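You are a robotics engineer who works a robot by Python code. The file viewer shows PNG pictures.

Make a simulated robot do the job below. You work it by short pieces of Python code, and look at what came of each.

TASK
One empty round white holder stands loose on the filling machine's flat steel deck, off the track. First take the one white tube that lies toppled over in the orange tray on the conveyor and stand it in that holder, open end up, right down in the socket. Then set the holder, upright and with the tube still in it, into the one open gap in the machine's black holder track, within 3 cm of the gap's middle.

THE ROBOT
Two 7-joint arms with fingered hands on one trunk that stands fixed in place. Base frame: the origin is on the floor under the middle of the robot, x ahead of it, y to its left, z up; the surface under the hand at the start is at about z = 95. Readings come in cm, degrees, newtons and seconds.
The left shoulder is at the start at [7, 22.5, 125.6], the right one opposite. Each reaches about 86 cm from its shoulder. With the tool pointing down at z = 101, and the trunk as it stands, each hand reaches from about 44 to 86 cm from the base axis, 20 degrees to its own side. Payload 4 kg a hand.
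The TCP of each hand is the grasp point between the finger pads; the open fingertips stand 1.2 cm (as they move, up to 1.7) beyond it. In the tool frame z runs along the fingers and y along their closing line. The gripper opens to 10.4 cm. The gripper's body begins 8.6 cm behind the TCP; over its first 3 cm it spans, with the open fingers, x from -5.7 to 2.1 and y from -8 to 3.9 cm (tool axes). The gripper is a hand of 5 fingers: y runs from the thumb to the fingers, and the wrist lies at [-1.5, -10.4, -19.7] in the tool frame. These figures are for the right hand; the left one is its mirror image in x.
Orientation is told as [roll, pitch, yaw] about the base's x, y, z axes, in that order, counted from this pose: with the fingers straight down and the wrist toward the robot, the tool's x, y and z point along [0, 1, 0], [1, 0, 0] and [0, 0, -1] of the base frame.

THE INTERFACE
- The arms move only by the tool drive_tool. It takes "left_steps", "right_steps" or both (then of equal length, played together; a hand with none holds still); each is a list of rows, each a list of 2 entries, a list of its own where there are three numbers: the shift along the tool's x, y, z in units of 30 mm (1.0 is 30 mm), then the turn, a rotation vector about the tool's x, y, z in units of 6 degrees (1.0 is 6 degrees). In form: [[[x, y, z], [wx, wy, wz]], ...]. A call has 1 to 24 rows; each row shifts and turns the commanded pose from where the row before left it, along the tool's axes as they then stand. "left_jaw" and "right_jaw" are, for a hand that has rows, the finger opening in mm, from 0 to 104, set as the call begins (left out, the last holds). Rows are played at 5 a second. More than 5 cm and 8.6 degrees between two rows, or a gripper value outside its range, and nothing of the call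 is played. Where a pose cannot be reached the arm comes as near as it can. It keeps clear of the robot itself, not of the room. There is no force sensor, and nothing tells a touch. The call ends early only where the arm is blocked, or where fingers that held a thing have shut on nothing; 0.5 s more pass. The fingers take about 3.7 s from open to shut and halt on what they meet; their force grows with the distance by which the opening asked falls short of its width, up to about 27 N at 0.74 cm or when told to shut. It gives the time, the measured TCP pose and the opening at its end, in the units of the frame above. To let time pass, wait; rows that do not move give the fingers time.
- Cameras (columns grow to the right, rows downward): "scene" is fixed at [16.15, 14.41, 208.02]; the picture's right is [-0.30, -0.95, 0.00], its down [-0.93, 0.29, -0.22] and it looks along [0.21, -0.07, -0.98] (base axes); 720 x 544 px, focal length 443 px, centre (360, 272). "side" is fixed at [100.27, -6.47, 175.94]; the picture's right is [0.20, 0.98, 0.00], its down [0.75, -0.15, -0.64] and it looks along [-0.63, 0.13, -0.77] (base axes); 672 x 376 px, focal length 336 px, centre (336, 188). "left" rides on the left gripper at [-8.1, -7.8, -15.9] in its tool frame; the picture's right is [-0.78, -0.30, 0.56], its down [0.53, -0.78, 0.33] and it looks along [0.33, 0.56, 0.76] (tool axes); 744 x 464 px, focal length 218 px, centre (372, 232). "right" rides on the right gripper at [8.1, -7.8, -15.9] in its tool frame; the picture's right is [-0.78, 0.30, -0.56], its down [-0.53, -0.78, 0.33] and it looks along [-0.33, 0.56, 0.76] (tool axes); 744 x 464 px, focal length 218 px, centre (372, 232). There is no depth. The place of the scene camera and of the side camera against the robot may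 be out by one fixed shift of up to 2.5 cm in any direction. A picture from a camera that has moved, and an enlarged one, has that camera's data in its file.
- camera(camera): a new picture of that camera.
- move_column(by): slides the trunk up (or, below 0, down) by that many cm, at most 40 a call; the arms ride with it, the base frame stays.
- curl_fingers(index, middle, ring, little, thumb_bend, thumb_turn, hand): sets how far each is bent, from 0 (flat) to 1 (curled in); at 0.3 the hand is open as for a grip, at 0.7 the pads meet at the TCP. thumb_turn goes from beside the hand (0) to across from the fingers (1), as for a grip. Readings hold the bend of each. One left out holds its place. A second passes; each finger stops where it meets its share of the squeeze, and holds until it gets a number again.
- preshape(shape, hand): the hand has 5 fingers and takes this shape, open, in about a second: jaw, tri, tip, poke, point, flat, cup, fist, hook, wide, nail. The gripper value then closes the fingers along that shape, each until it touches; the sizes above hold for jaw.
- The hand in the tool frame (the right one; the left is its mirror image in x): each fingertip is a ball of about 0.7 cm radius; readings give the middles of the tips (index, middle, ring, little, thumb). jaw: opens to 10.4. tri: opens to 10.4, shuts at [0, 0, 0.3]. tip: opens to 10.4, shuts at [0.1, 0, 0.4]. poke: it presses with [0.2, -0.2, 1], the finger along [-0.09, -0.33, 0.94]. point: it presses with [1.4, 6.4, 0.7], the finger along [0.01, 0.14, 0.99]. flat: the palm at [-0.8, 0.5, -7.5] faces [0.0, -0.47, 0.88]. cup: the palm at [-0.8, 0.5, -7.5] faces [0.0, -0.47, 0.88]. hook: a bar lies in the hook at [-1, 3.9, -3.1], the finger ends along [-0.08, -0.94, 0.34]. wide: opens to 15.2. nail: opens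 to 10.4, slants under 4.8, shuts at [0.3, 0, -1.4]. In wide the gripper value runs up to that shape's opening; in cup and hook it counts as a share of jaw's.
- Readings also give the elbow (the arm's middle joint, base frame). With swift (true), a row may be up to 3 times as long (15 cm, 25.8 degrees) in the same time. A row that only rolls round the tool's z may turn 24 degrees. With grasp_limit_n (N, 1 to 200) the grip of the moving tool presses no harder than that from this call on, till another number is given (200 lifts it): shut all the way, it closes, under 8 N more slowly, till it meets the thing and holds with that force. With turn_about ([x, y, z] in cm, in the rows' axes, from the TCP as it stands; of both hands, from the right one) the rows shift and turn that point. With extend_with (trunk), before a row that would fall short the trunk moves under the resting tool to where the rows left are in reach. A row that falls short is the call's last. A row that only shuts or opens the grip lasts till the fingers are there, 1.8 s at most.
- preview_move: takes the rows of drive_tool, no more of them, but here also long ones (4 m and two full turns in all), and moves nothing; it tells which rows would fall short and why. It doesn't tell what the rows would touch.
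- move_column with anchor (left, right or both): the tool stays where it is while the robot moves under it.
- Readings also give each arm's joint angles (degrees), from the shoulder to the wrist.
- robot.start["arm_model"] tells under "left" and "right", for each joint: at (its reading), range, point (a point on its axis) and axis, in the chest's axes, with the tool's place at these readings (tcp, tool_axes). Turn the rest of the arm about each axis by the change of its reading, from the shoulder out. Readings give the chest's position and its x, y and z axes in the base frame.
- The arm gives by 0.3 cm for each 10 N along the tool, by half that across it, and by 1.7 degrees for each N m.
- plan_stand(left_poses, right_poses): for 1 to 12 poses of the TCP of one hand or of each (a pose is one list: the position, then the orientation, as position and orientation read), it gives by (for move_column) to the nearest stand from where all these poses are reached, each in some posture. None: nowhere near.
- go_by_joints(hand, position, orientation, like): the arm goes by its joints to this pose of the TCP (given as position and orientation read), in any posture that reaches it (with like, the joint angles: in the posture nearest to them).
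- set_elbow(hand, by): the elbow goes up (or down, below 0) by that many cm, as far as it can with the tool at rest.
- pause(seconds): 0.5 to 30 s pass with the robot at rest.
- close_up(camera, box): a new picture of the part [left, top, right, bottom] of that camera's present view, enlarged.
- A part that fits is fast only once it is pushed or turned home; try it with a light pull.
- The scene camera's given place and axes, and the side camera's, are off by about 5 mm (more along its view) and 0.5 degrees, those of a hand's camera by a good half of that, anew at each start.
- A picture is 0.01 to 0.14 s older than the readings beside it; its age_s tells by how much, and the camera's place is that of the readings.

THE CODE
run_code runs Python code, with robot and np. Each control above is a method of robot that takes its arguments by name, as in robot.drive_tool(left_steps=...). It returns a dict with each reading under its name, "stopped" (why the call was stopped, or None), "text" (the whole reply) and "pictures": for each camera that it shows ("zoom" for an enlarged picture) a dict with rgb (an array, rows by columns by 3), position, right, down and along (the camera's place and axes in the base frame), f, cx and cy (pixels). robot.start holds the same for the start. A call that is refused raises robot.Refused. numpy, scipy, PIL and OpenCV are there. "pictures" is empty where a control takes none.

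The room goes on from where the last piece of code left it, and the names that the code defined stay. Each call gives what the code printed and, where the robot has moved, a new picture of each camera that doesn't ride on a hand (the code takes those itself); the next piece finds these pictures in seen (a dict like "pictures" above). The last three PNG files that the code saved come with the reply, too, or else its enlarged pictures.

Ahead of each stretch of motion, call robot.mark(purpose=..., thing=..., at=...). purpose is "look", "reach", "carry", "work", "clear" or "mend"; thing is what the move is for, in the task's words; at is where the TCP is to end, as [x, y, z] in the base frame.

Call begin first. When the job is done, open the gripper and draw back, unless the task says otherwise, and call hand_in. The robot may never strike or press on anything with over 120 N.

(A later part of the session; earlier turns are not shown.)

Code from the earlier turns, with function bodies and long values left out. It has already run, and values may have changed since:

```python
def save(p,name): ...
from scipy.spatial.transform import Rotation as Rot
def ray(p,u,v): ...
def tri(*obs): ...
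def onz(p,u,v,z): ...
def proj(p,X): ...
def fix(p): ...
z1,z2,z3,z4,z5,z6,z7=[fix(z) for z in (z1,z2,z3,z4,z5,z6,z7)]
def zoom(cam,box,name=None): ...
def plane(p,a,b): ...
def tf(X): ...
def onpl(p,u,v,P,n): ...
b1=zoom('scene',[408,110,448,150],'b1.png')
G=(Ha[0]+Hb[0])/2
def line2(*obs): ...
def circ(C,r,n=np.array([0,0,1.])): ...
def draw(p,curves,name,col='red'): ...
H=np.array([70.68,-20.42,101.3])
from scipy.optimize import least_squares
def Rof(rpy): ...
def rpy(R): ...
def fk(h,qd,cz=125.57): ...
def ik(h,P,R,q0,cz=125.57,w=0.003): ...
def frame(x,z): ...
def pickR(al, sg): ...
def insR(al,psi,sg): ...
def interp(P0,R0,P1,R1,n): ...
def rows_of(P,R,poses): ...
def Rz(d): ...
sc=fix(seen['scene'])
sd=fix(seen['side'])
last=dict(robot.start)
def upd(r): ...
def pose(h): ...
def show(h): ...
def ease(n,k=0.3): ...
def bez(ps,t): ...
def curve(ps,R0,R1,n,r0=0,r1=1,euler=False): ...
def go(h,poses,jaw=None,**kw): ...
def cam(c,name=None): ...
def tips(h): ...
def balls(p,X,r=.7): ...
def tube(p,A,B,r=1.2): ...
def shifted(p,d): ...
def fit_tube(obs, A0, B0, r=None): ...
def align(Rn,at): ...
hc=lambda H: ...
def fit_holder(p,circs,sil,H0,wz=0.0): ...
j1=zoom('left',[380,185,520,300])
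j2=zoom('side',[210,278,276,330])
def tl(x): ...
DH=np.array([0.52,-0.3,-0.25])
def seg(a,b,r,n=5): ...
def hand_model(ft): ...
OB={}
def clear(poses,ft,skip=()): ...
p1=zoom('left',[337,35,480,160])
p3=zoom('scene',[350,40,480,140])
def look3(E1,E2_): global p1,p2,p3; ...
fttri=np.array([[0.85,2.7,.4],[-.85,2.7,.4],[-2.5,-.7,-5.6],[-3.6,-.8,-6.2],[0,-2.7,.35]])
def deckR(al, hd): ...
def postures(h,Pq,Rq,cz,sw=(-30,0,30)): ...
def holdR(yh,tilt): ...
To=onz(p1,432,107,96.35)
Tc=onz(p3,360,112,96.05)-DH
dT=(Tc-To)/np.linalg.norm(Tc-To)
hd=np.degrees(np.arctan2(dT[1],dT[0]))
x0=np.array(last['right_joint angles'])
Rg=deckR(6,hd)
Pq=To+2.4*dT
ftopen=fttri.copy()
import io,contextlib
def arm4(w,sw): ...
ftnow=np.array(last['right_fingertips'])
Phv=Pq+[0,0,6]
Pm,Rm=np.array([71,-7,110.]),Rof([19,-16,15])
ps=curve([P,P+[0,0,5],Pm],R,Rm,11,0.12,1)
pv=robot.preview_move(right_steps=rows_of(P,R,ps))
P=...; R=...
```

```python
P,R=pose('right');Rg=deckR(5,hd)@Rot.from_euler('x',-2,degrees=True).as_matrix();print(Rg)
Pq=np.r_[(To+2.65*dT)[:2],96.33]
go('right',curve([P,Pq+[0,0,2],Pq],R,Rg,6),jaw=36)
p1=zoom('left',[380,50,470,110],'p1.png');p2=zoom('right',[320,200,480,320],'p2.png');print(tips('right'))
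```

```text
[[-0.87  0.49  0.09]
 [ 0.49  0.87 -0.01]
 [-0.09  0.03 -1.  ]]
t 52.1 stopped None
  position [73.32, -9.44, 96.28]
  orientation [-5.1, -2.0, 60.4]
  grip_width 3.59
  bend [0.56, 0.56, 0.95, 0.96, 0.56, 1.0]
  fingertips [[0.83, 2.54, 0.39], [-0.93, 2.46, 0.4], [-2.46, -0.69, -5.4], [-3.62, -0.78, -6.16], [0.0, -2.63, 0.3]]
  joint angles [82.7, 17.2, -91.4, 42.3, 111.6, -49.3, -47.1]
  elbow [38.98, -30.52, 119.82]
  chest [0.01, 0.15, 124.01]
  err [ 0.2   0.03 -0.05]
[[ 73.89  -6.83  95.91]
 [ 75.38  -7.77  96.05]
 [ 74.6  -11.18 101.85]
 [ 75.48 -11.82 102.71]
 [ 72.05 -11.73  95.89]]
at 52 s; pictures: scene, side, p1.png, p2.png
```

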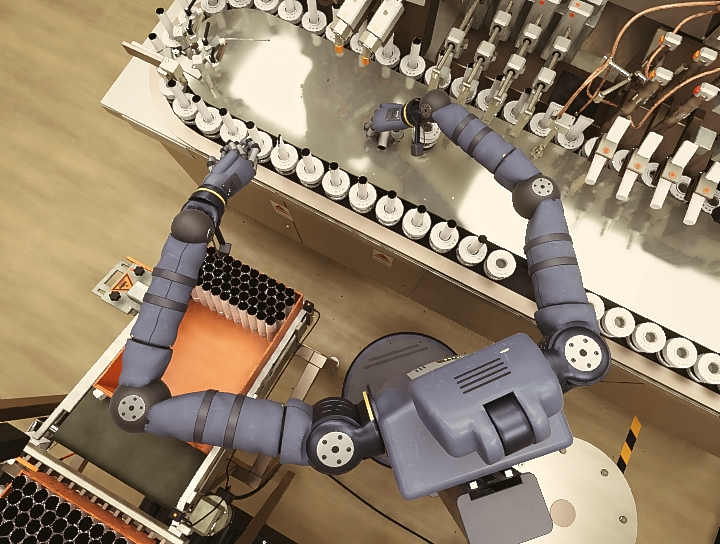

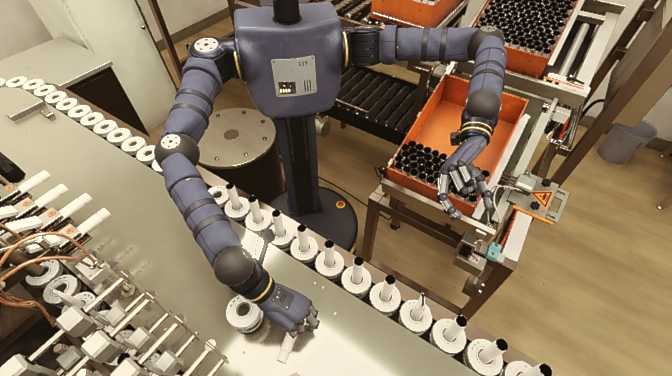

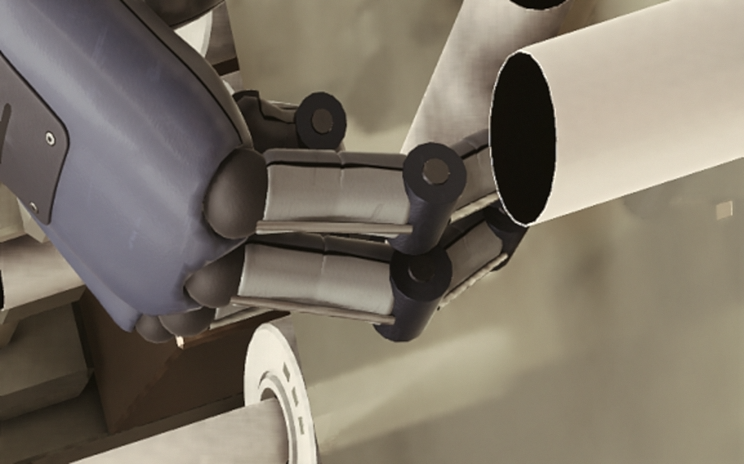

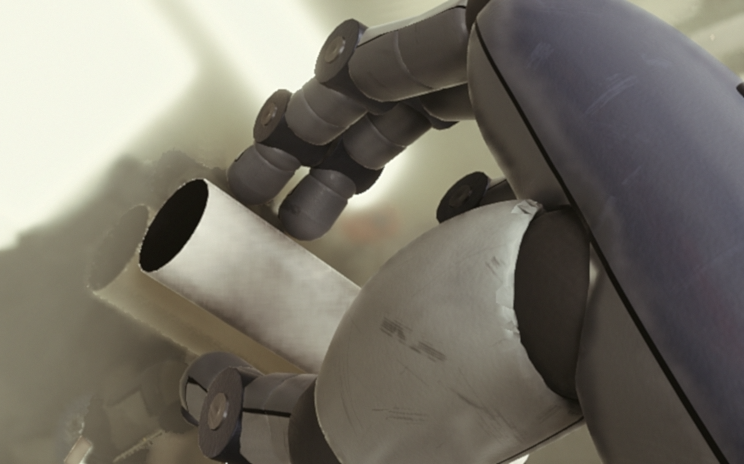

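```python
p1=zoom('left',[410,18,480,68]);draw(p1,tube(p1,To,Tc,1.16)+balls(p1,tips('right')),'o1.png','lime')
p3=zoom('scene',[355,115,415,160]);draw(p3,tube(p3,To+DH,Tc+DH,1.16)+balls(p3,tips('right')+DH),'o3.png','lime')
P,R=pose('right');t_=tri((p2,174,225),(p1,*proj(p1,To)));print(t_,R.T@(t_[0]-P))
draw(p2,tube(p2,To,Tc,1.16)+balls(p2,tips('right')),'o2.png','lime')
```

```text
(array([71.06, -8.37, 96.31]), array([0.16, 0.16])) [ 2.48 -0.19 -0.26]
at 52 s; pictures: o1.png, o3.png, o2.png
```

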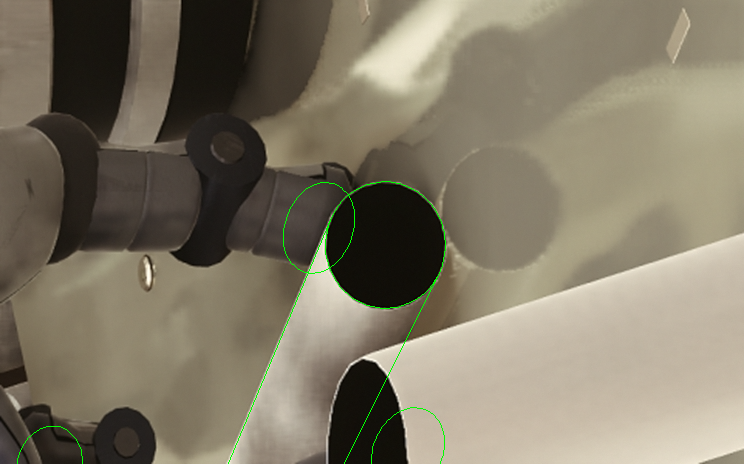

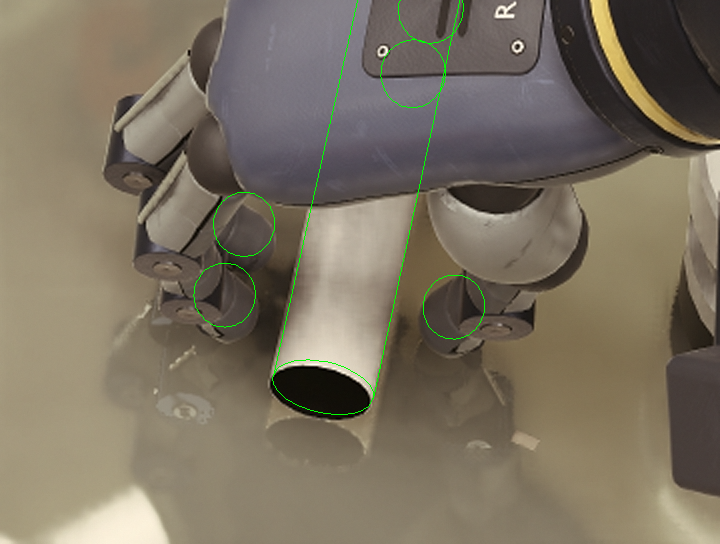

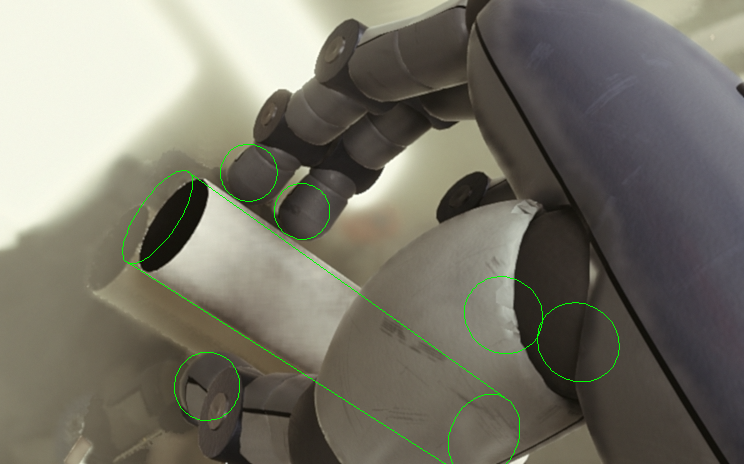

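```python
upd(robot.drive_tool(right_steps=[[[0,0,0],[0,0,0]]],right_jaw=0,grasp_limit_n=5));show('right')
p1=zoom('left',[410,18,480,68]);draw(p1,tube(p1,To,Tc,1.16)+balls(p1,tips('right')),'o1.png','lime')
p3=zoom('scene',[355,115,415,160],'o3.png');p2=zoom('right',[320,200,480,320],'p2.png')
```

```text
t 53.8 stopped None
  position [73.29, -9.47, 96.28]
  orientation [-5.1, -2.0, 60.4]
  grip_width 2.04
  bend [0.64, 0.64, 0.98, 0.99, 0.61, 1.0]
  fingertips [[0.91, 1.45, 0.35], [-0.79, 1.55, 0.4], [-2.53, -0.72, -5.86], [-3.6, -0.74, -6.52], [-0.04, -1.92, 0.29]]
  joint angles [82.7, 17.2, -91.4, 42.3, 111.6, -49.3, -47.0]
  elbow [38.77, -30.52, 119.72]
  chest [-0.01, 0.16, 124.01]
at 54 s; pictures: scene, side, o1.png, o3.png, p2.png
```

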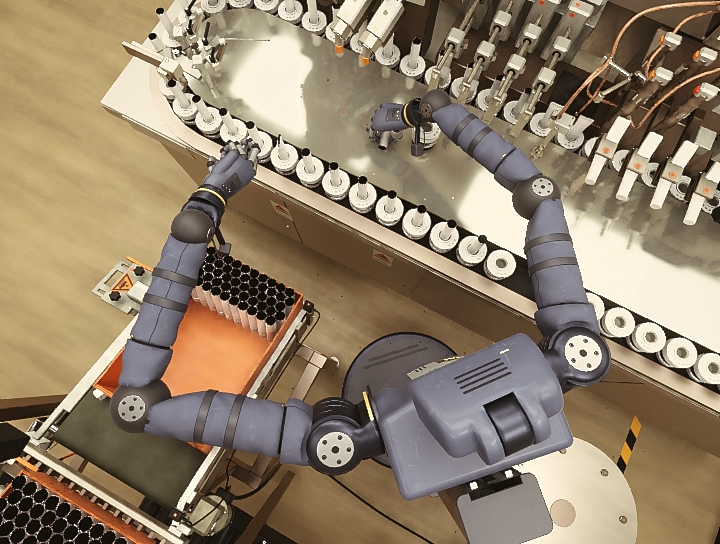

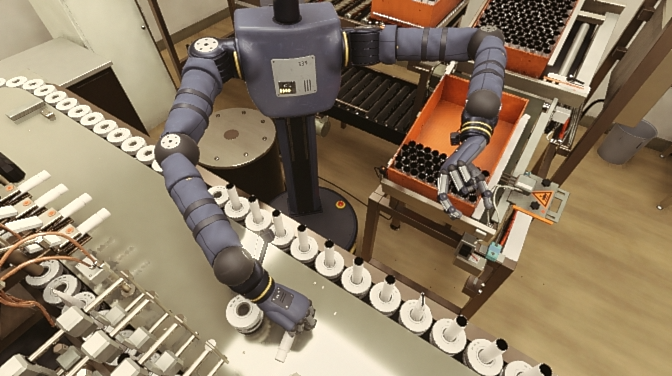

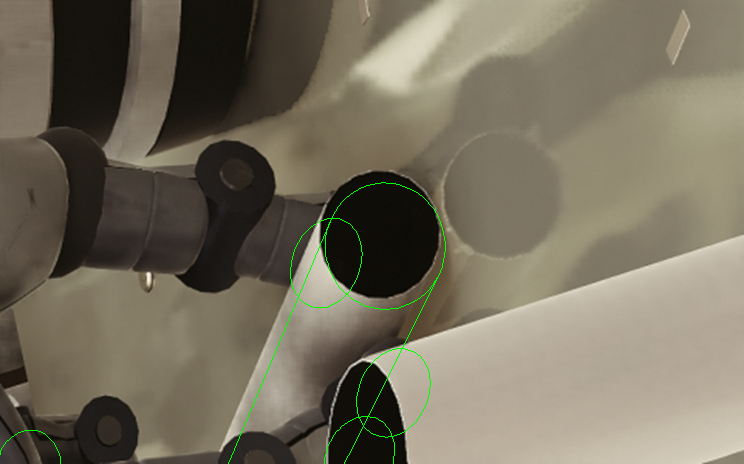

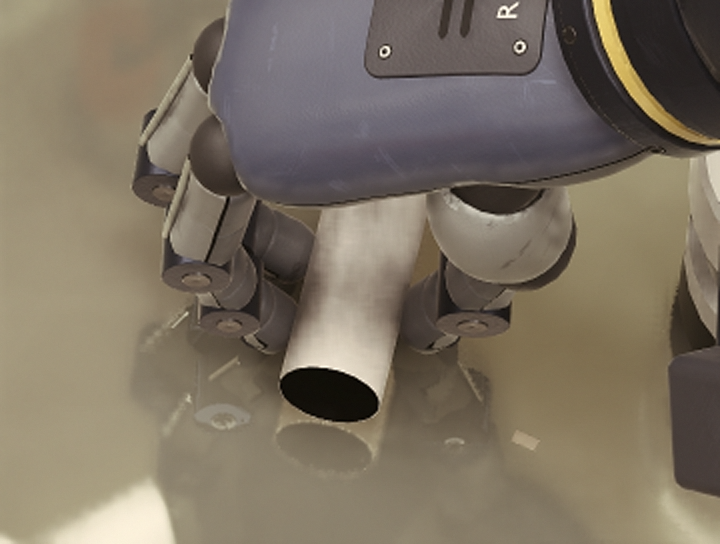

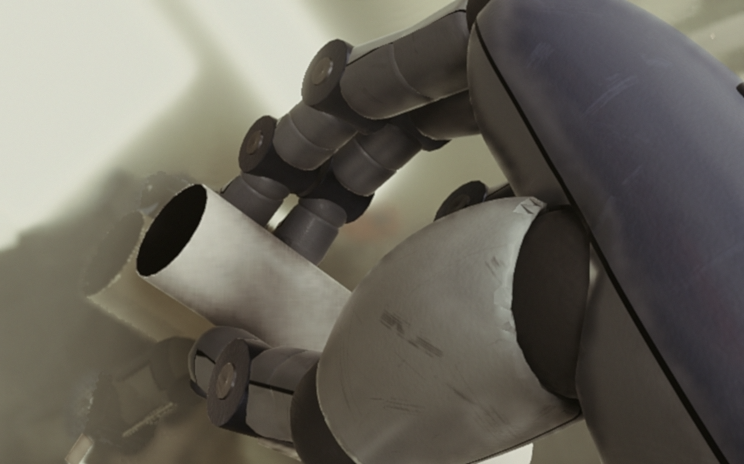

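```python
P,R=pose('right');At=np.array([2.48,-0.4,-0.3]);Bt=At+11.4*np.array([-np.cos(np.radians(5)),0.04,np.sin(np.radians(5))])
print('rod',tri((sc,590,182),(sd,107,213)),tri((sc,623,198),(sd,88,199)))
Hr=H-np.array([0.25,-0.25,-0.25])
for psi in(30,40,50):
    Ri_=align(insR(5,psi,-1),At-Bt);P1=Hr+[0,0,1.5]-Ri_@Bt
    ps=curve([P,P+[0,0,15],P1+[0,3,7],P1],R,Ri_,23,0.15,0.95,euler=True)+[(P1-[0,0,4],Ri_)]
    print(psi,rpy(Ri_),robot.preview_move(right_steps=rows_of(P,R,ps))['text'].split('\n')[0],clear(ps,fttri))
    for cz in(124,134): postures('right',P1-[0,0,4],Ri_,cz,sw=(0,20))
for cz in(124,134,142):
    for yh in(70,83):
        print(cz,yh);postures('right',G-DH+[0,0,-.7],holdR(yh,32),cz,sw=(-70,-40,0,40,70))
print(robot.plan_stand(right_poses=[[*map(float,G-DH+[0,0,-.7]),32,0,83],[*map(float,Hr+[0,0,-.7]),32,0,0]])['text'])
```

```text
rod (array([ 42.28, -51.24, 106.81]), array([0.09, 0.09])) (array([ 36.22, -57.34, 106.38]), array([0.04, 0.04]))
30 [ 85.     2.29 -60.  ] every row is in reach {'br': (3.2, 'fing', 23), 'sensor': (6.9, 'palm', 6), 'track': (2.9, 'wrist', 23), 'holder': (1.3, 'fing', 23)}
  sw 0 d 44.2 [  70.   47.  -91.  100.  -17.  -62. -170.] [163.  62.  10.] elbow [ 30. -45. 116.] wrist [ 48. -21. 109.]
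  sw 20 d 44.2 [  90.   43. -119.  100.  -12.  -66. -153.] [168.  66.  27.] elbow [ 32. -44. 123.] wrist [ 48. -21. 109.]
  sw 0 d 48.6 [  59.   41.  -91.   89.  -30.  -60. -160.] [150.  60.  20.] elbow [ 29. -43. 121.] wrist [ 48. -21. 109.]
  sw 20 d 48.6 [  76.   38. -117.   89.  -23.  -66. -145.] [157.  66.  35.] elbow [ 33. -41. 127.] wrist [ 48. -21. 109.]
40 [ 85.     2.29 -50.  ] every row is in reach {'br': (2.6, 'fing', 23), 'sensor': (6.8, 'palm', 6), 'track': (5.8, 'wrist', 23), 'holder': (1.4, 'fing', 23)}
  sw 0 d 44.7 [  68.   51.  -88.   99.  -20.  -47. -169.] [160.  47.  11.] elbow [ 28. -47. 116.] wrist [ 49. -25. 109.]
  sw 20 d 44.7 [  90.   47. -118.   99.  -21.  -52. -150.] [159.  52.  30.] elbow [ 31. -46. 123.] wrist [ 49. -25. 109.]
  sw 0 d 49.1 [  57.   45.  -87.   87.  -38.  -45. -156.] [142.  45.  24.] elbow [ 28. -44. 121.] wrist [ 49. -25. 109.]
  sw 20 d 49.1 [  75.   42. -115.   87.  -34.  -53. -141.] [146.  53.  39.] elbow [ 31. -43. 127.] wrist [ 49. -25. 109.]
50 [ 85.     2.29 -40.  ] every row is in reach {'br': (2.1, 'fing', 23), 'sensor': (6.7, 'palm', 6), 'track': (9.1, 'cam', 0), 'holder': (1.4, 'fing', 23)}
  sw 0 d 46.2 [  67.   53.  -85.   95.  -26.  -30. -165.] [154.  30.  15.] elbow [ 27. -48. 116.] wrist [ 50. -29. 109.]
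  sw 20 d 46.2 [  90.   51. -118.   95.  -33.  -38. -142.] [147.  38.  38.] elbow [ 29. -47. 123.] wrist [ 50. -29. 109.]
  sw 0 d 50.4 [  55.   47.  -84.   84.  -51.  -30. -146.] [129.  30.  34.] elbow [ 27. -45. 121.] wrist [ 50. -29. 109.]
  sw 20 d 50.4 [  74.   45. -113.   84.  -49.  -41. -131.] [131.  41.  49.] elbow [ 30. -45. 126.] wrist [ 50. -29. 109.]
124 70
  sw -70 d 38.0 [-180.  157. -146.  114.   87. -140.  -35.] [-93. 140. 145.] elbow [  9. -36.  94.] wrist [ 33. -47. 111.]
  sw -40 d 38.0 [ 166.  136. -155.  114.  101. -114.  -38.] [-79. 114. 142.] elbow [  3. -46. 101.] wrist [ 33. -47. 111.]
  sw 0 d 38.0 [ 139.  106. -154.  114.  120.  -82.  -50.] [-60.  82. 130.] elbow [  3. -55. 117.] wrist [ 33. -47. 111.]
  sw 40 d 38.0 [163.  72. 156. 114. 151. -57. -76.] [-29.  57. 104.] elbow [ 11. -54. 132.] wrist [ 33. -47. 111.]
  sw 70 d 38.0 [ -37.  130.  -24.  114. -175.  -51. -107.] [ 5. 51. 73.] elbow [ 21. -48. 140.] wrist [ 33. -47. 111.]
124 83
  sw -70 d 38.8 [-176.  156. -152.  113.   88. -145.  -41.] [-92. 145. 139.] elbow [ 11. -37.  94.] wrist [ 36. -45. 111.]
  sw -40 d 38.8 [ 173.  134. -163.  113.  102. -120.  -43.] [-78. 120. 137.] elbow [  6. -47. 101.] wrist [ 36. -45. 111.]
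  sw 0 d 38.8 [ 161.  102. -177.  113.  120.  -88.  -56.] [-60.  88. 124.] elbow [  7. -55. 117.] wrist [ 36. -45. 111.]
  sw 40 d 38.8 [147.  70. 173. 113. 148. -63. -80.] [-32.  63. 100.] elbow [ 15. -54. 132.] wrist [ 36. -45. 111.]
  sw 70 d 38.8 [ -42.  134.  -17.  113.  179.  -55. -108.] [-1. 55. 72.] elbow [ 23. -47. 139.] wrist [ 36. -45. 111.]
134 70
  sw -70 d 42.6 [  -4.   17.   33.  104.   66. -133.  -59.] [-114.  133.  121.] elbow [  6. -33. 103.] wrist [ 33. -47. 111.]
  sw -40 d 42.6 [ -15.   38.   18.  104.   87. -110.  -53.] [-93. 110. 127.] elbow [  2. -43. 109.] wrist [ 33. -47. 111.]
  sw 0 d 42.6 [158. 112. 177. 104. 111. -78. -58.] [-69.  78. 122.] elbow [  4. -53. 122.] wrist [ 33. -47. 111.]
  sw 40 d 42.6 [ 109.   79. -159.  104.  145.  -52.  -80.] [-35.  52. 100.] elbow [ 14. -55. 134.] wrist [ 33. -47. 111.]
  sw 70 d 42.6 [ 117.   57.  174.  104. -176.  -45. -111.] [ 4. 45. 69.] elbow [ 24. -50. 140.] wrist [ 33. -47. 111.]
134 83
  sw -70 d 43.3 [  -2.   18.   27.  102.   63. -138.  -67.] [-117.  138.  113.] elbow [  8. -34. 103.] wrist [ 36. -45. 111.]
  sw -40 d 43.3 [ 170.  141. -169.  102.   86. -115.  -59.] [-94. 115. 121.] elbow [  5. -44. 109.] wrist [ 36. -45. 111.]
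  sw 0 d 43.3 [ -6.  69. -19. 102. 110. -84. -64.] [-70.  84. 116.] elbow [  8. -53. 122.] wrist [ 36. -45. 111.]
  sw 40 d 43.3 [ 102.   74. -151.  102.  141.  -58.  -83.] [-39.  58.  97.] elbow [ 17. -54. 134.] wrist [ 36. -45. 111.]
  sw 70 d 43.3 [ -66.  128.   -2.  102.  177.  -49. -111.] [-3. 49. 69.] elbow [ 27. -48. 140.] wrist [ 36. -45. 111.]
142 70
  sw -70 d 47.4 [  -5.   14.   31.   92.   55. -125.  -74.] [-125.  125.  106.] elbow [  6. -32. 110.] wrist [ 33. -47. 111.]
  sw -40 d 47.4 [ 166.  146. -168.   92.   79. -104.  -65.] [-101.  104.  115.] elbow [  3. -41. 115.] wrist [ 33. -47. 111.]
  sw 0 d 47.4 [-11.  61. -18.  92. 107. -75. -66.] [-73.  75. 114.] elbow [  6. -51. 126.] wrist [ 33. -47. 111.]
  sw 40 d 47.4 [  60.   75. -115.   92.  143.  -51.  -85.] [-37.  51.  95.] elbow [ 16. -54. 136.] wrist [ 33. -47. 111.]
  sw 70 d 47.4 [  92.   58. -167.   92. -177.  -44. -114.] [ 3. 44. 66.] elbow [ 25. -50. 141.] wrist [ 33. -47. 111.]
142 83
  sw -70 d 48.0 [ 178.  165. -155.   90.   51. -129.  -82.] [-129.  129.   98.] elbow [  7. -32. 110.] wrist [ 36. -45. 111.]
  sw -40 d 48.0 [ 172.  145. -174.   90.   77. -110.  -71.] [-103.  110.  109.] elbow [  5. -42. 115.] wrist [ 36. -45. 111.]
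  sw 0 d 48.0 [  1.  62. -31.  90. 105. -81. -71.] [-75.  81. 109.] elbow [  9. -51. 126.] wrist [ 36. -45. 111.]
  sw 40 d 48.0 [  68.   69. -123.   90.  139.  -56.  -88.] [-41.  56.  92.] elbow [ 19. -53. 136.] wrist [ 36. -45. 111.]
  sw 70 d 48.0 [  92.   52. -166.   90.  176.  -48. -113.] [-4. 48. 67.] elbow [ 28. -48. 141.] wrist [ 36. -45. 111.]
by: 0.0
at 54 s; pictures: scene, side
```

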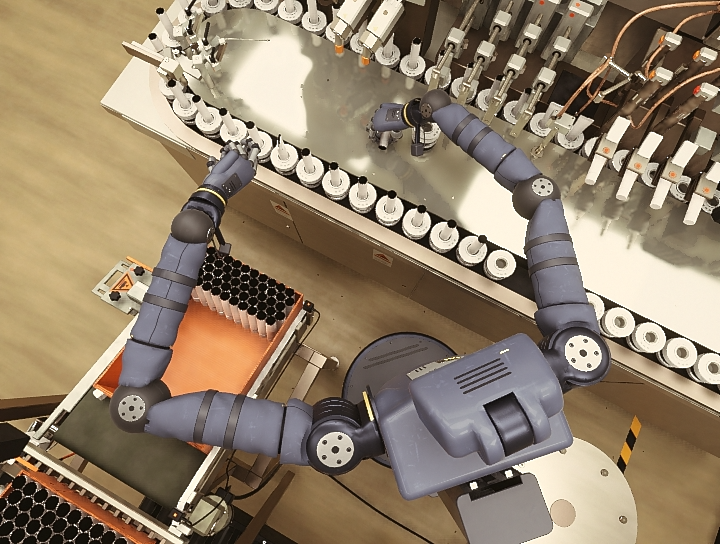

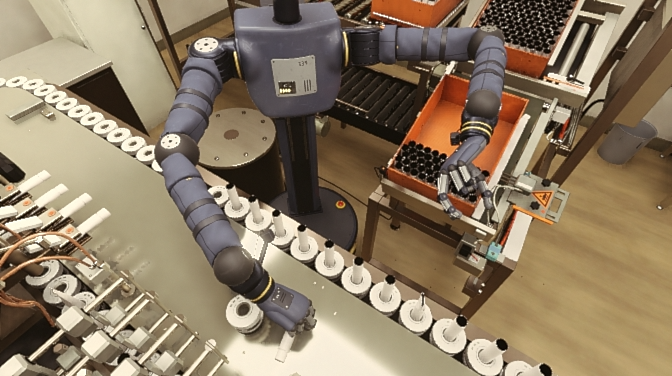

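```python
robot.mark(purpose='carry',thing='the white tube, to the empty holder on the deck',at=[70.3,-20.3,108.3])
upd(robot.move_column(by=16));show('right')
P,R=pose('right');A,B=P+R@At,P+R@Bt
ll=cam('left');c=proj(ll,(A+B)/2);p1=zoom('left',[c[0]-45,c[1]-32,c[0]+45,c[1]+28]);draw(p1,tube(p1,A,B,1.16)+balls(p1,tips('right')),'o1.png','lime')
DR=np.array([0.15,-0.25,-0.25])
c=proj(sd,(A+B)/2);p4=zoom('side',[c[0]-45,c[1]-30,c[0]+45,c[1]+30]);draw(p4,tube(p4,A+DR,B+DR,1.16)+balls(p4,tips('right')+DR),'o3.png','lime')
p2=zoom('right',[320,200,520,380]);draw(p2,tube(p2,A,B,1.16),'o2.png','lime')
```

```text
t 56.2 stopped None
  position [73.15, -9.41, 112.19]
  orientation [-5.1, -2.0, 60.4]
  grip_width 1.88
  bend [0.63, 0.64, 1.0, 1.0, 0.62, 1.0]
  fingertips [[0.83, 1.49, 0.37], [-0.79, 1.55, 0.4], [-2.46, -0.5, -6.4], [-3.76, -0.64, -6.87], [-0.04, -1.97, 0.27]]
  joint angles [82.7, 17.2, -91.9, 42.3, 112.1, -48.9, -47.2]
  elbow [39.02, -30.05, 136.02]
  chest [0.14, 0.07, 140.14]
at 56 s; pictures: scene, side, o1.png, o3.png, o2.png
```

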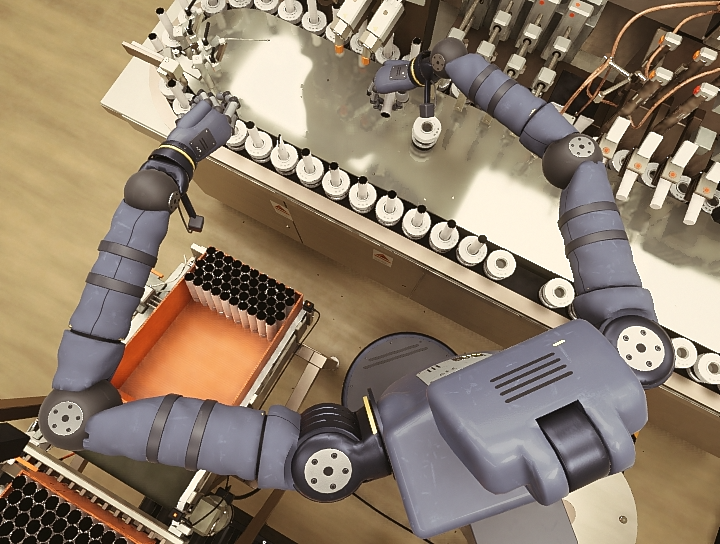

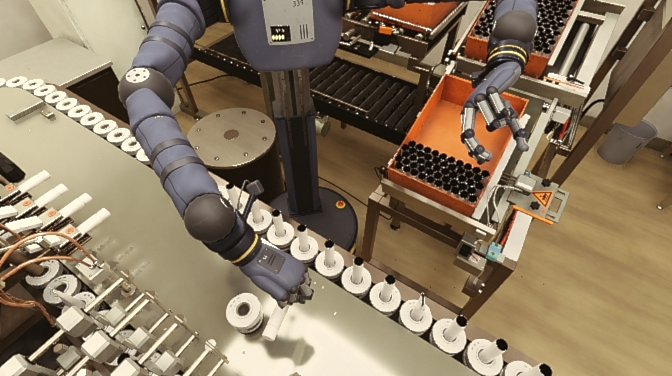

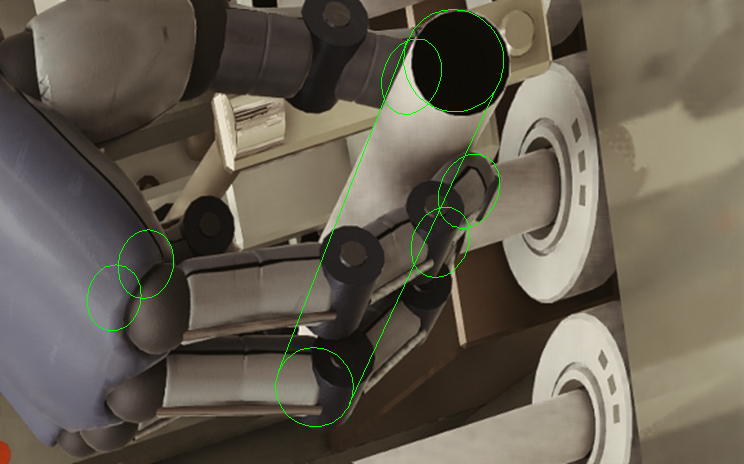

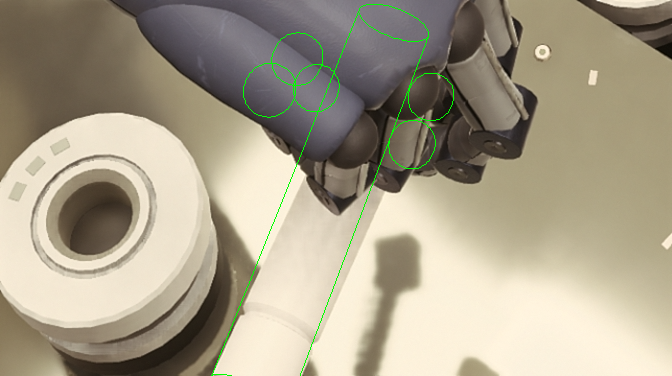

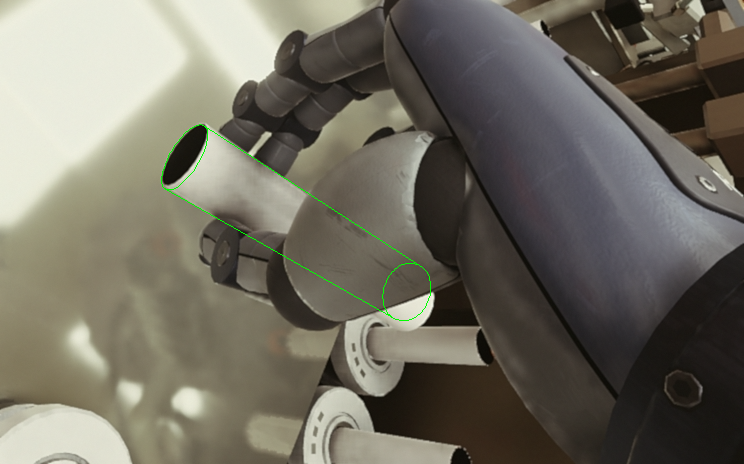

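```python
Bt=At+11.4*np.array([-np.cos(np.radians(6)),0.015,np.sin(np.radians(6))])
Ri_=align(insR(5,38,-1),At-Bt);P1=H-DR+[0,0,2.0]-Ri_@Bt
ps=curve([P,P+[-3,-3,3],P1+[-1,3,3],P1],R,Ri_,24,0.0,0.97,euler=True)
O=np.array([o[0] for o in OB['br']+OB['sensor']]);print(min(np.linalg.norm(O-(p+r_@Bt),axis=1).min() for p,r_ in ps),min((p+r_@Bt)[2] for p,r_ in ps),clear(ps,fttri))
pv=robot.preview_move(right_steps=rows_of(P,R,ps));mx=np.linalg.norm(np.array(rows_of(P,R,ps)),axis=2).max(0)*[3,6];print(pv['text'],mx)
def look4():
    global j1,j2,j3,j4
    P,R=pose('right');A,B=P+R@At+DR,P+R@Bt+DR;print(A,B)
    ll=cam('left');c=proj(ll,H+[0,0,5]);j1=zoom('left',[c[0]-50,max(0,c[1]-31),c[0]+50,max(0,c[1]-31)+62]);j2=zoom('side',[210,275,276,333]);j3=zoom('scene',[400,90,460,150]);j4=zoom('right',[340,230,500,360])
    for p,n in((j1,'o1.png'),(j2,'o2.png'),(j3,'o3.png')): draw(p,tube(p,A,B,1.16)+[circ(H,1.6)],n,'lime')
if 'every row' in pv['text'] and mx[1]<8.5:
    go('right',ps);look4()
```

```text
6.503391711017192 103.55 {'br': (2.8, 'fing', 23), 'sensor': (8.3, 'fing', 0), 'track': (7.7, 'wrist', 22), 'holder': (5.7, 'fing', 23)}
every row is in reach
right fingertips at the last pose, as now bent (base frame): [[72.2, -21.4, 113.3], [72.0, -21.5, 111.7], [65.3, -24.2, 110.8], [64.8, -24.5, 109.6], [69.9, -18.8, 112.6]] [0.69 7.89]
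t 61.2 stopped None
  position [70.97, -20.48, 112.6]
  orientation [83.8, 1.1, -51.7]
  grip_width 1.93
  bend [0.63, 0.64, 1.0, 1.0, 0.61, 1.0]
  fingertips [[0.76, 1.62, 0.4], [-0.82, 1.47, 0.37], [-2.46, -0.5, -6.4], [-3.76, -0.64, -6.87], [0.08, -1.88, 0.32]]
  joint angles [75.2, 40.4, -117.5, 85.6, 147.5, 55.6, 39.3]
  elbow [32.42, -42.24, 132.44]
  chest [0.09, 0.02, 140.13]
  err [ 0.19 -0.05  0.15]
[ 70.88 -20.47 114.86] [ 70.82 -20.46 103.45]
at 61 s; pictures: scene, side, o1.png, o2.png, o3.png
```

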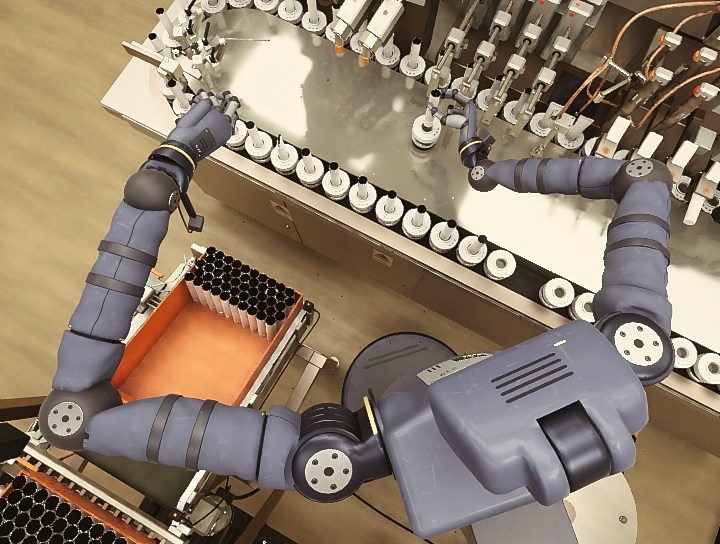

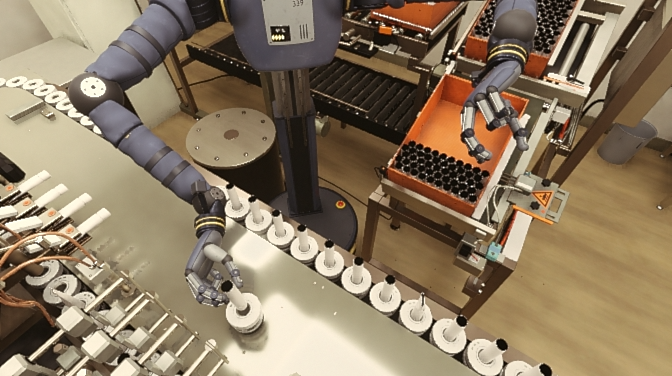

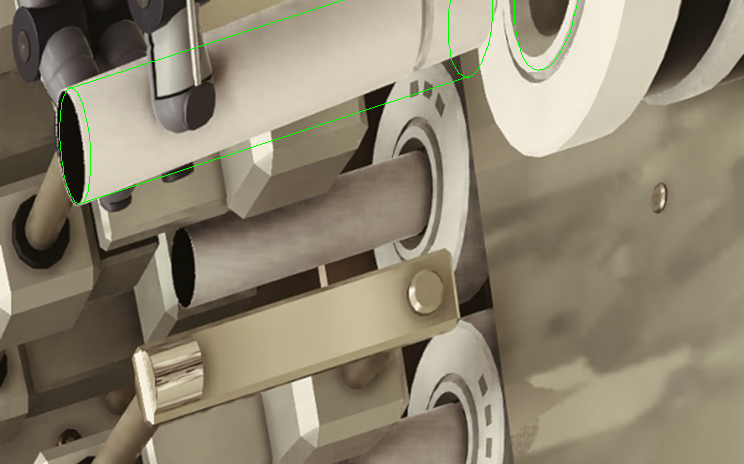

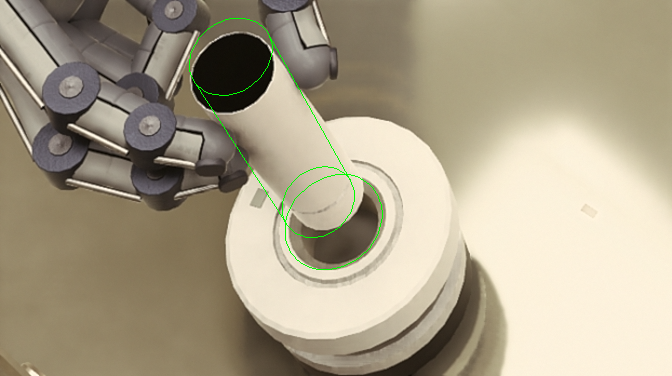

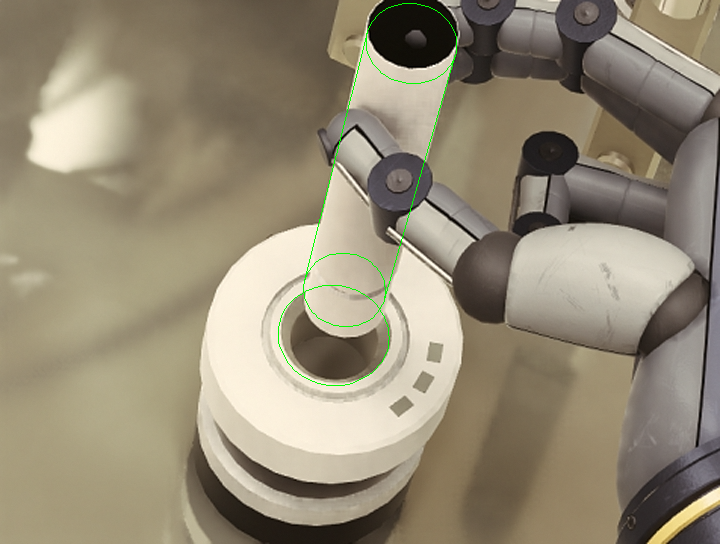

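```python
import cv2
from scipy.ndimage import map_coordinates,gaussian_filter
def gray(p,s=1.0): return gaussian_filter(np.asarray(p['rgb']).astype(float).mean(2),s)
def edge_pts(p,uv,sign,w=6,thr=2.0):
    g=gray(p);out=[];t=np.gradient(uv,axis=0);n=np.stack([t[:,1],-t[:,0]],1);n/=np.linalg.norm(n,axis=1)[:,None]
    if ((uv-uv.mean(0))*n).sum()<0:n=-n
    s=np.arange(-w,w+.01,.25)
    for u,m in zip(uv,n):
        pr=map_coordinates(g,[u[1]+s*m[1],u[0]+s*m[0]],order=1,mode='nearest');d=sign*np.gradient(pr,.25);k=d.argmax()
        if d[k]>thr and 0<k<len(s)-1: out.append(u+s[k]*m)
    return np.array(out)
def fit_circ(p,pts,z,r=None):
    X=np.array([onz(p,u,v,z)[:2] for u,v in pts]);c0=X.mean(0)
    s=least_squares(lambda x:np.linalg.norm(X-x[:2],axis=1)-(r or x[2]),[*c0,1.5],loss='soft_l1',f_scale=.02);return np.r_[s.x[:2],z],s.x[2],np.median(np.abs(s.fun)),len(X)
def circ_fit(p,C,r,sign,w=6):
    for _ in range(2): C,r,e,n=fit_circ(p,edge_pts(p,proj(p,circ(C,r)),sign,w),C[2]);w=4
    return C,r,e,n
ra=circ_fit(b1,np.array([70.73,-20.5,101.3]),1.6,1);rb=circ_fit(z4,np.array([70.7,-20.3,101.3]),1.6,1,4);print(ra,rb)
Sk,res=tri((b1,*proj(b1,ra[0])),(z4,*proj(z4,rb[0])));print('socket rim centre',Sk,res)
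dS=Sk-onz(b1,*proj(b1,ra[0]),Sk[2]);dD=Sk-onz(z4,*proj(z4,rb[0]),Sk[2]);print(dS,dD)
def shots():
    return shifted(zoom('scene',[395,84,465,142]),dS),shifted(zoom('side',[205,277,275,322]),dD)
s1,s2=shots();save(s1,'s1.png');save(s2,'s2.png')
top0=tri((j3,412,29),(j2,232,72));print(top0)
def top_fit(s1,s2,t0):
    a=circ_fit(s1,t0,1.1,1,8);b=circ_fit(s2,t0,1.1,1,8);return tri((s1,*proj(s1,a[0])),(s2,*proj(s2,b[0]))),a[1:],b[1:]
print(top_fit(s1,s2,top0[0]))
```

```text
(array([ 70.73, -20.49, 101.3 ]), np.float64(1.5902550062426462), np.float64(0.0037943006888363495), 68) (array([ 70.69, -20.32, 101.3 ]), np.float64(1.6001923228818817), np.float64(0.007283828749194754), 61)
socket rim centre [ 70.69 -20.38 101.36] [0.08 0.08]
[0.   0.08 0.  ] [-0.02 -0.08  0.  ]
(array([ 71.3 , -20.56, 114.77]), array([0.09, 0.09]))
((array([ 71.29, -20.55, 114.73]), array([0.01, 0.01])), (np.float64(1.1130413717985972), np.float64(0.023665854903547112), 73), (np.float64(1.1660911789980424), np.float64(0.014975811175122367), 73))
at 61 s; pictures: s1.png, s2.png
```

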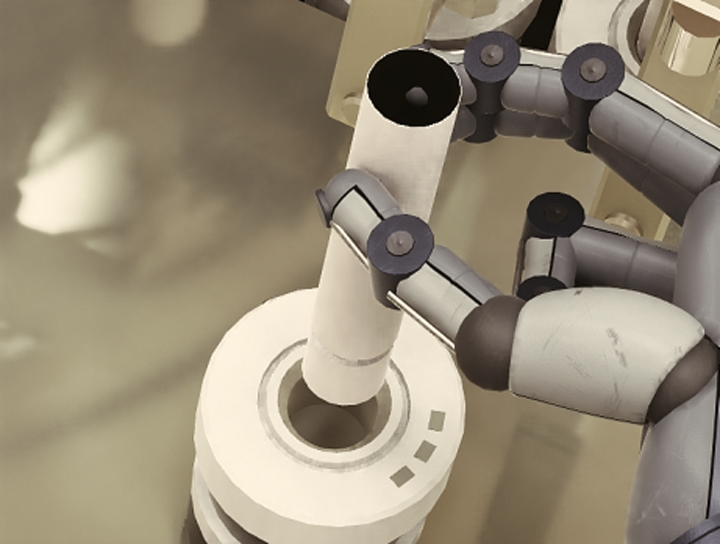

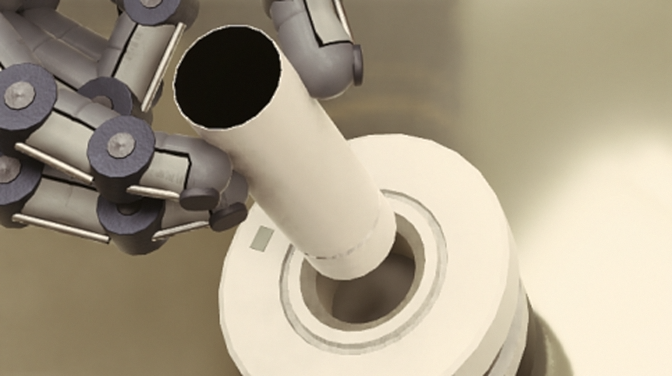

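```python
def bot_fit(s1,s2,A,B0,rb=1.12):
    B=B0.copy()
    for it in range(3):
        a=(A-B)/np.linalg.norm(A-B);obs=[]
        for p in(s1,s2):
            X=circ(B,rb,a);v=p['position']-B;v-=a*(v@a);v/=np.linalg.norm(v)
            pts=edge_pts(p,proj(p,X),-1,6 if it==0 else 4,6)
            Y=np.array([onpl(p,u,w,B,a) for u,w in pts]);pts=pts[(Y-B)@v>0.45*rb];obs.append((p,pts))
        def f(x): return np.concatenate([[np.linalg.norm(onpl(p,u,w,x,a)-x)-rb for u,w in pts] for p,pts in obs])
        s=least_squares(f,B,loss='soft_l1',f_scale=.02);B=s.x
    return B,np.median(np.abs(s.fun)),[len(o[1]) for o in obs]
A=top_fit(s1,s2,top0[0])[0][0];B0=tri((s1,344,368),(s2,350,237));print(B0)
B,e,n=bot_fit(s1,s2,A,B0[0]);print(B,e,n,np.linalg.norm(A-B),np.degrees((A-B)[:2]/11.4))
P,R=pose('right');print('tool',R.T@(A-DR-P),R.T@(B-DR-P))
th=tri((s1,358,197),(s2,326,70));print('thumb',th,th[0]-tips('right')[4])
draw(s1,tube(s1,A,B,1.15)+[circ(Sk,1.6)]+balls(s1,tips('right')+DR),'o1.png','lime');draw(s2,tube(s2,A,B,1.15)+[circ(Sk,1.6)]+balls(s2,tips('right')+DR),'o2.png','lime');save(j4,'j4.png')
```

```text
(array([ 70.59, -20.31, 103.23]), array([0.02, 0.02]))
[ 70.54 -20.27 103.26] 0.008710330286611057 [27, 27] 11.49628165715012 [ 3.77 -1.41]
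tool [ 2.39 -0.08 -0.01] [-9.07 -0.54  0.81]
thumb (array([ 70.3 , -19.05, 112.19]), array([0.12, 0.12])) [ 0.24 -0.25 -0.49]
at 61 s; pictures: o1.png, o2.png, j4.png
```

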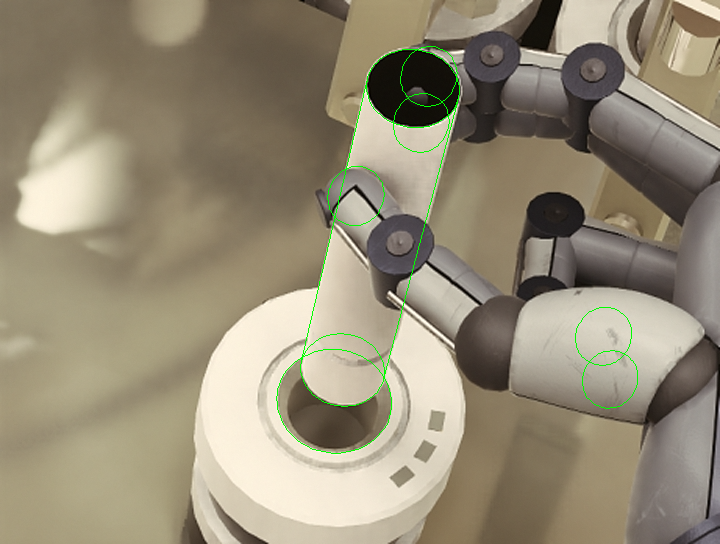

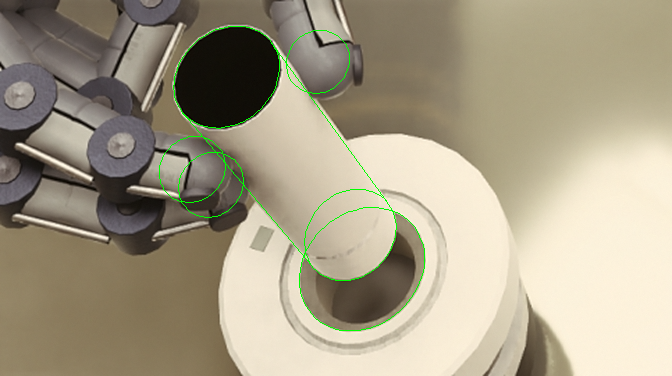

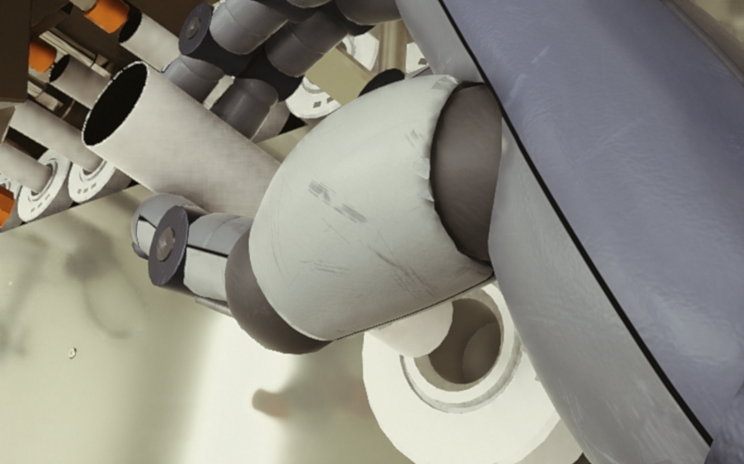

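```python
At,Bt=R.T@(A-DR-P),R.T@(B-DR-P)
R1=align(R,At-Bt);P1=Sk-DR+[0,0,0.25]-R1@Bt
go('right',curve([P,P1],R,R1,5))
def meas(bottom=True):
    global s1,s2,A,B
    P,R=pose('right');Ap,Bp=P+R@At+DR,P+R@Bt+DR;s1,s2=shots()
    t=top_fit(s1,s2,Ap);t=top_fit(s1,s2,t[0][0]);A=t[0][0];print('top',A,'pred',Ap,t[0][1],np.array(t[1]),np.array(t[2]))
    B=Bp
    if bottom:
        B,e,n=bot_fit(s1,s2,A,Bp);print('bottom',B,'pred',Bp,round(e,3),n,'rel socket',B-Sk,'len',np.linalg.norm(A-B).round(2),'lean',np.degrees((A-B)[:2]/11.5))
    draw(s1,[circ(A,1.15),circ(B,1.12),circ(Sk,1.6)],'o1.png','lime');draw(s2,[circ(A,1.15),circ(B,1.12),circ(Sk,1.6)],'o2.png','lime');zoom('right',[340,230,500,360],'j4.png')
meas()
```

```text
t 62.7 stopped None
  position [70.44, -20.34, 110.99]
  orientation [86.1, -2.1, -51.7]
  grip_width 1.97
  bend [0.63, 0.63, 1.0, 1.0, 0.61, 1.0]
  fingertips [[0.81, 1.44, 0.44], [-0.82, 1.47, 0.37], [-2.46, -0.5, -6.4], [-3.76, -0.64, -6.87], [-0.09, -1.98, 0.19]]
  joint angles [71.4, 38.6, -117.3, 82.1, 141.5, 59.3, 42.3]
  elbow [32.14, -41.7, 130.48]
  chest [0.11, 0.06, 140.13]
  err [-0.09  0.03  0.01]
top [ 70.55 -20.29 113.09] pred [ 70.6  -20.37 113.12] [0.01 0.01] [ 1.16  0.01 73.  ] [ 1.15  0.01 73.  ]
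Traceback (most recent call last):
  File "code50", line 13, in <module>
    meas()
    ~~~~^^
  File "code50", line 11, in meas
    B,e,n=bot_fit(s1,s2,A,Bp);print('bottom',B,'pred',Bp,round(e,3),n,'rel socket',B-Sk,'len',np.linalg.norm(A-B).round(2),'lean',np.degrees((A-B)[:2]/11.5))
          ~~~~~~~^^^^^^^^^^^^
  File "code49", line 9, in bot_fit
    Y=np.array([onpl(p,u,w,B,a) for u,w in pts]);pts=pts[(Y-B)@v>0.45*rb];obs.append((p,pts))
                                                          ~^~
ValueError: operands could not be broadcast together with shapes (0,) (3,)
at 63 s; pictures: scene, side, 169_zoom.png, 170_zoom.png
```

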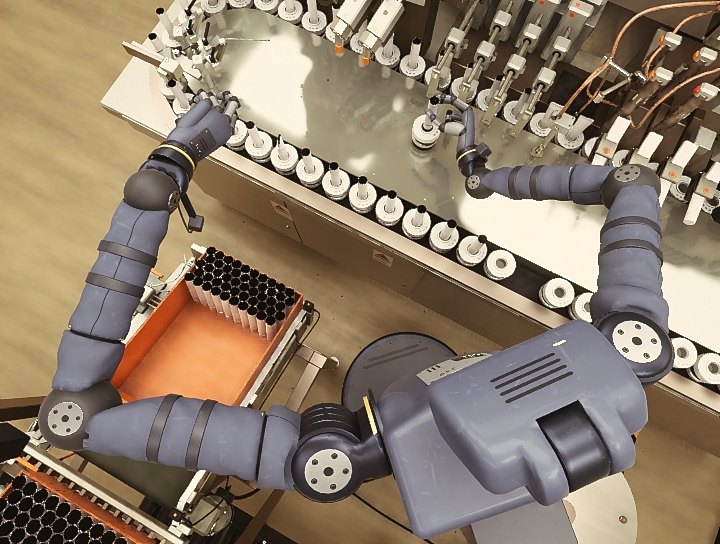

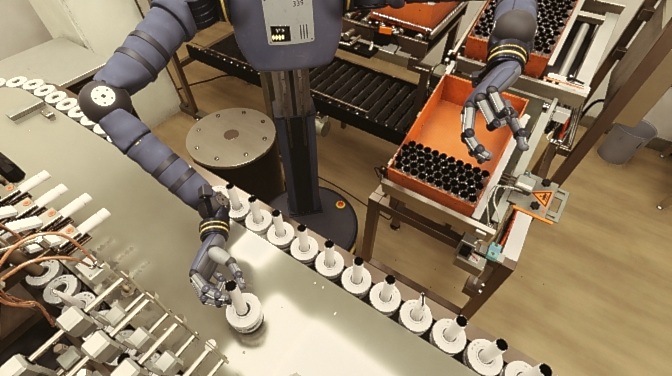

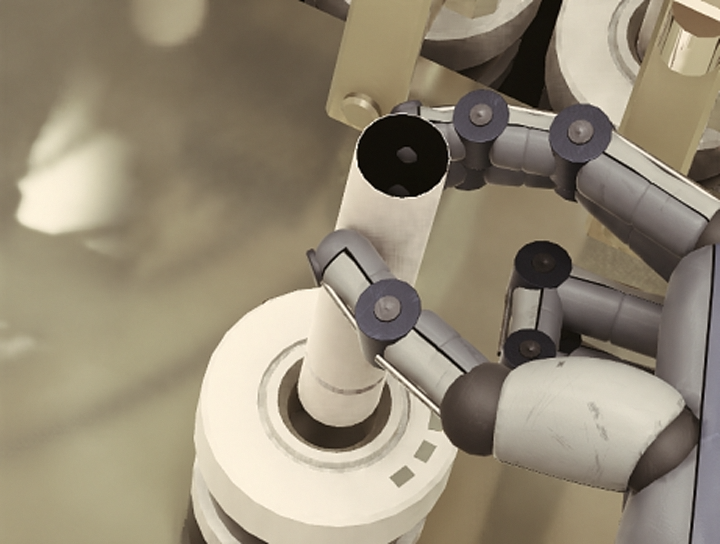

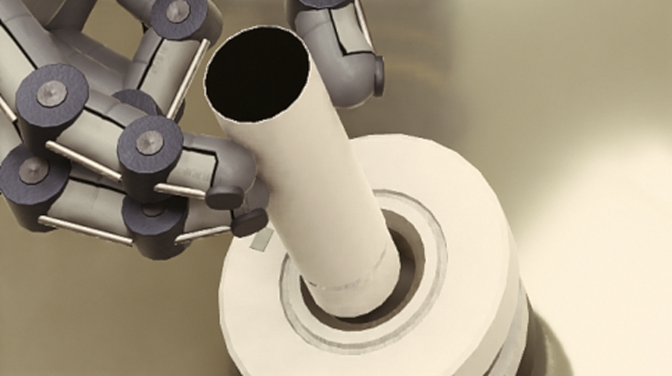

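```python
def bot_fit(s1,s2,A,B0,rb=1.12):
    B=np.r_[B0[:2],A[2]-11.5];a=np.array([0,0,1.])
    for it in range(4):
        obs=[]
        for p in(s1,s2):
            X=circ(B,rb);v=p['position']-B;v[2]=0;v/=np.linalg.norm(v)
            pts=edge_pts(p,proj(p,X),-1,14 if it<2 else 5,8).reshape(-1,2)
            Y=np.array([onz(p,u,w,B[2]) for u,w in pts]).reshape(-1,3);obs.append(Y[(Y-B)@v>0.35*rb])
        Y=np.concatenate(obs)[:,:2]
        s=least_squares(lambda x:np.linalg.norm(Y-x,axis=1)-rb,B[:2],loss='soft_l1',f_scale=.02);B[:2]=s.x
    return B,np.median(np.abs(s.fun)),[len(o) for o in obs]
meas()
```

```text
top [ 70.55 -20.29 113.09] pred [ 70.6  -20.37 113.12] [0.01 0.01] [ 1.16  0.01 73.  ] [ 1.15  0.01 73.  ]
bottom [ 70.87 -20.51 101.59] pred [ 70.61 -20.31 101.62] 0.007 [29, 29] rel socket [ 0.17 -0.13  0.23] len 11.51 lean [-1.6   1.12]
at 63 s; pictures: o1.png, o2.png, j4.png
```

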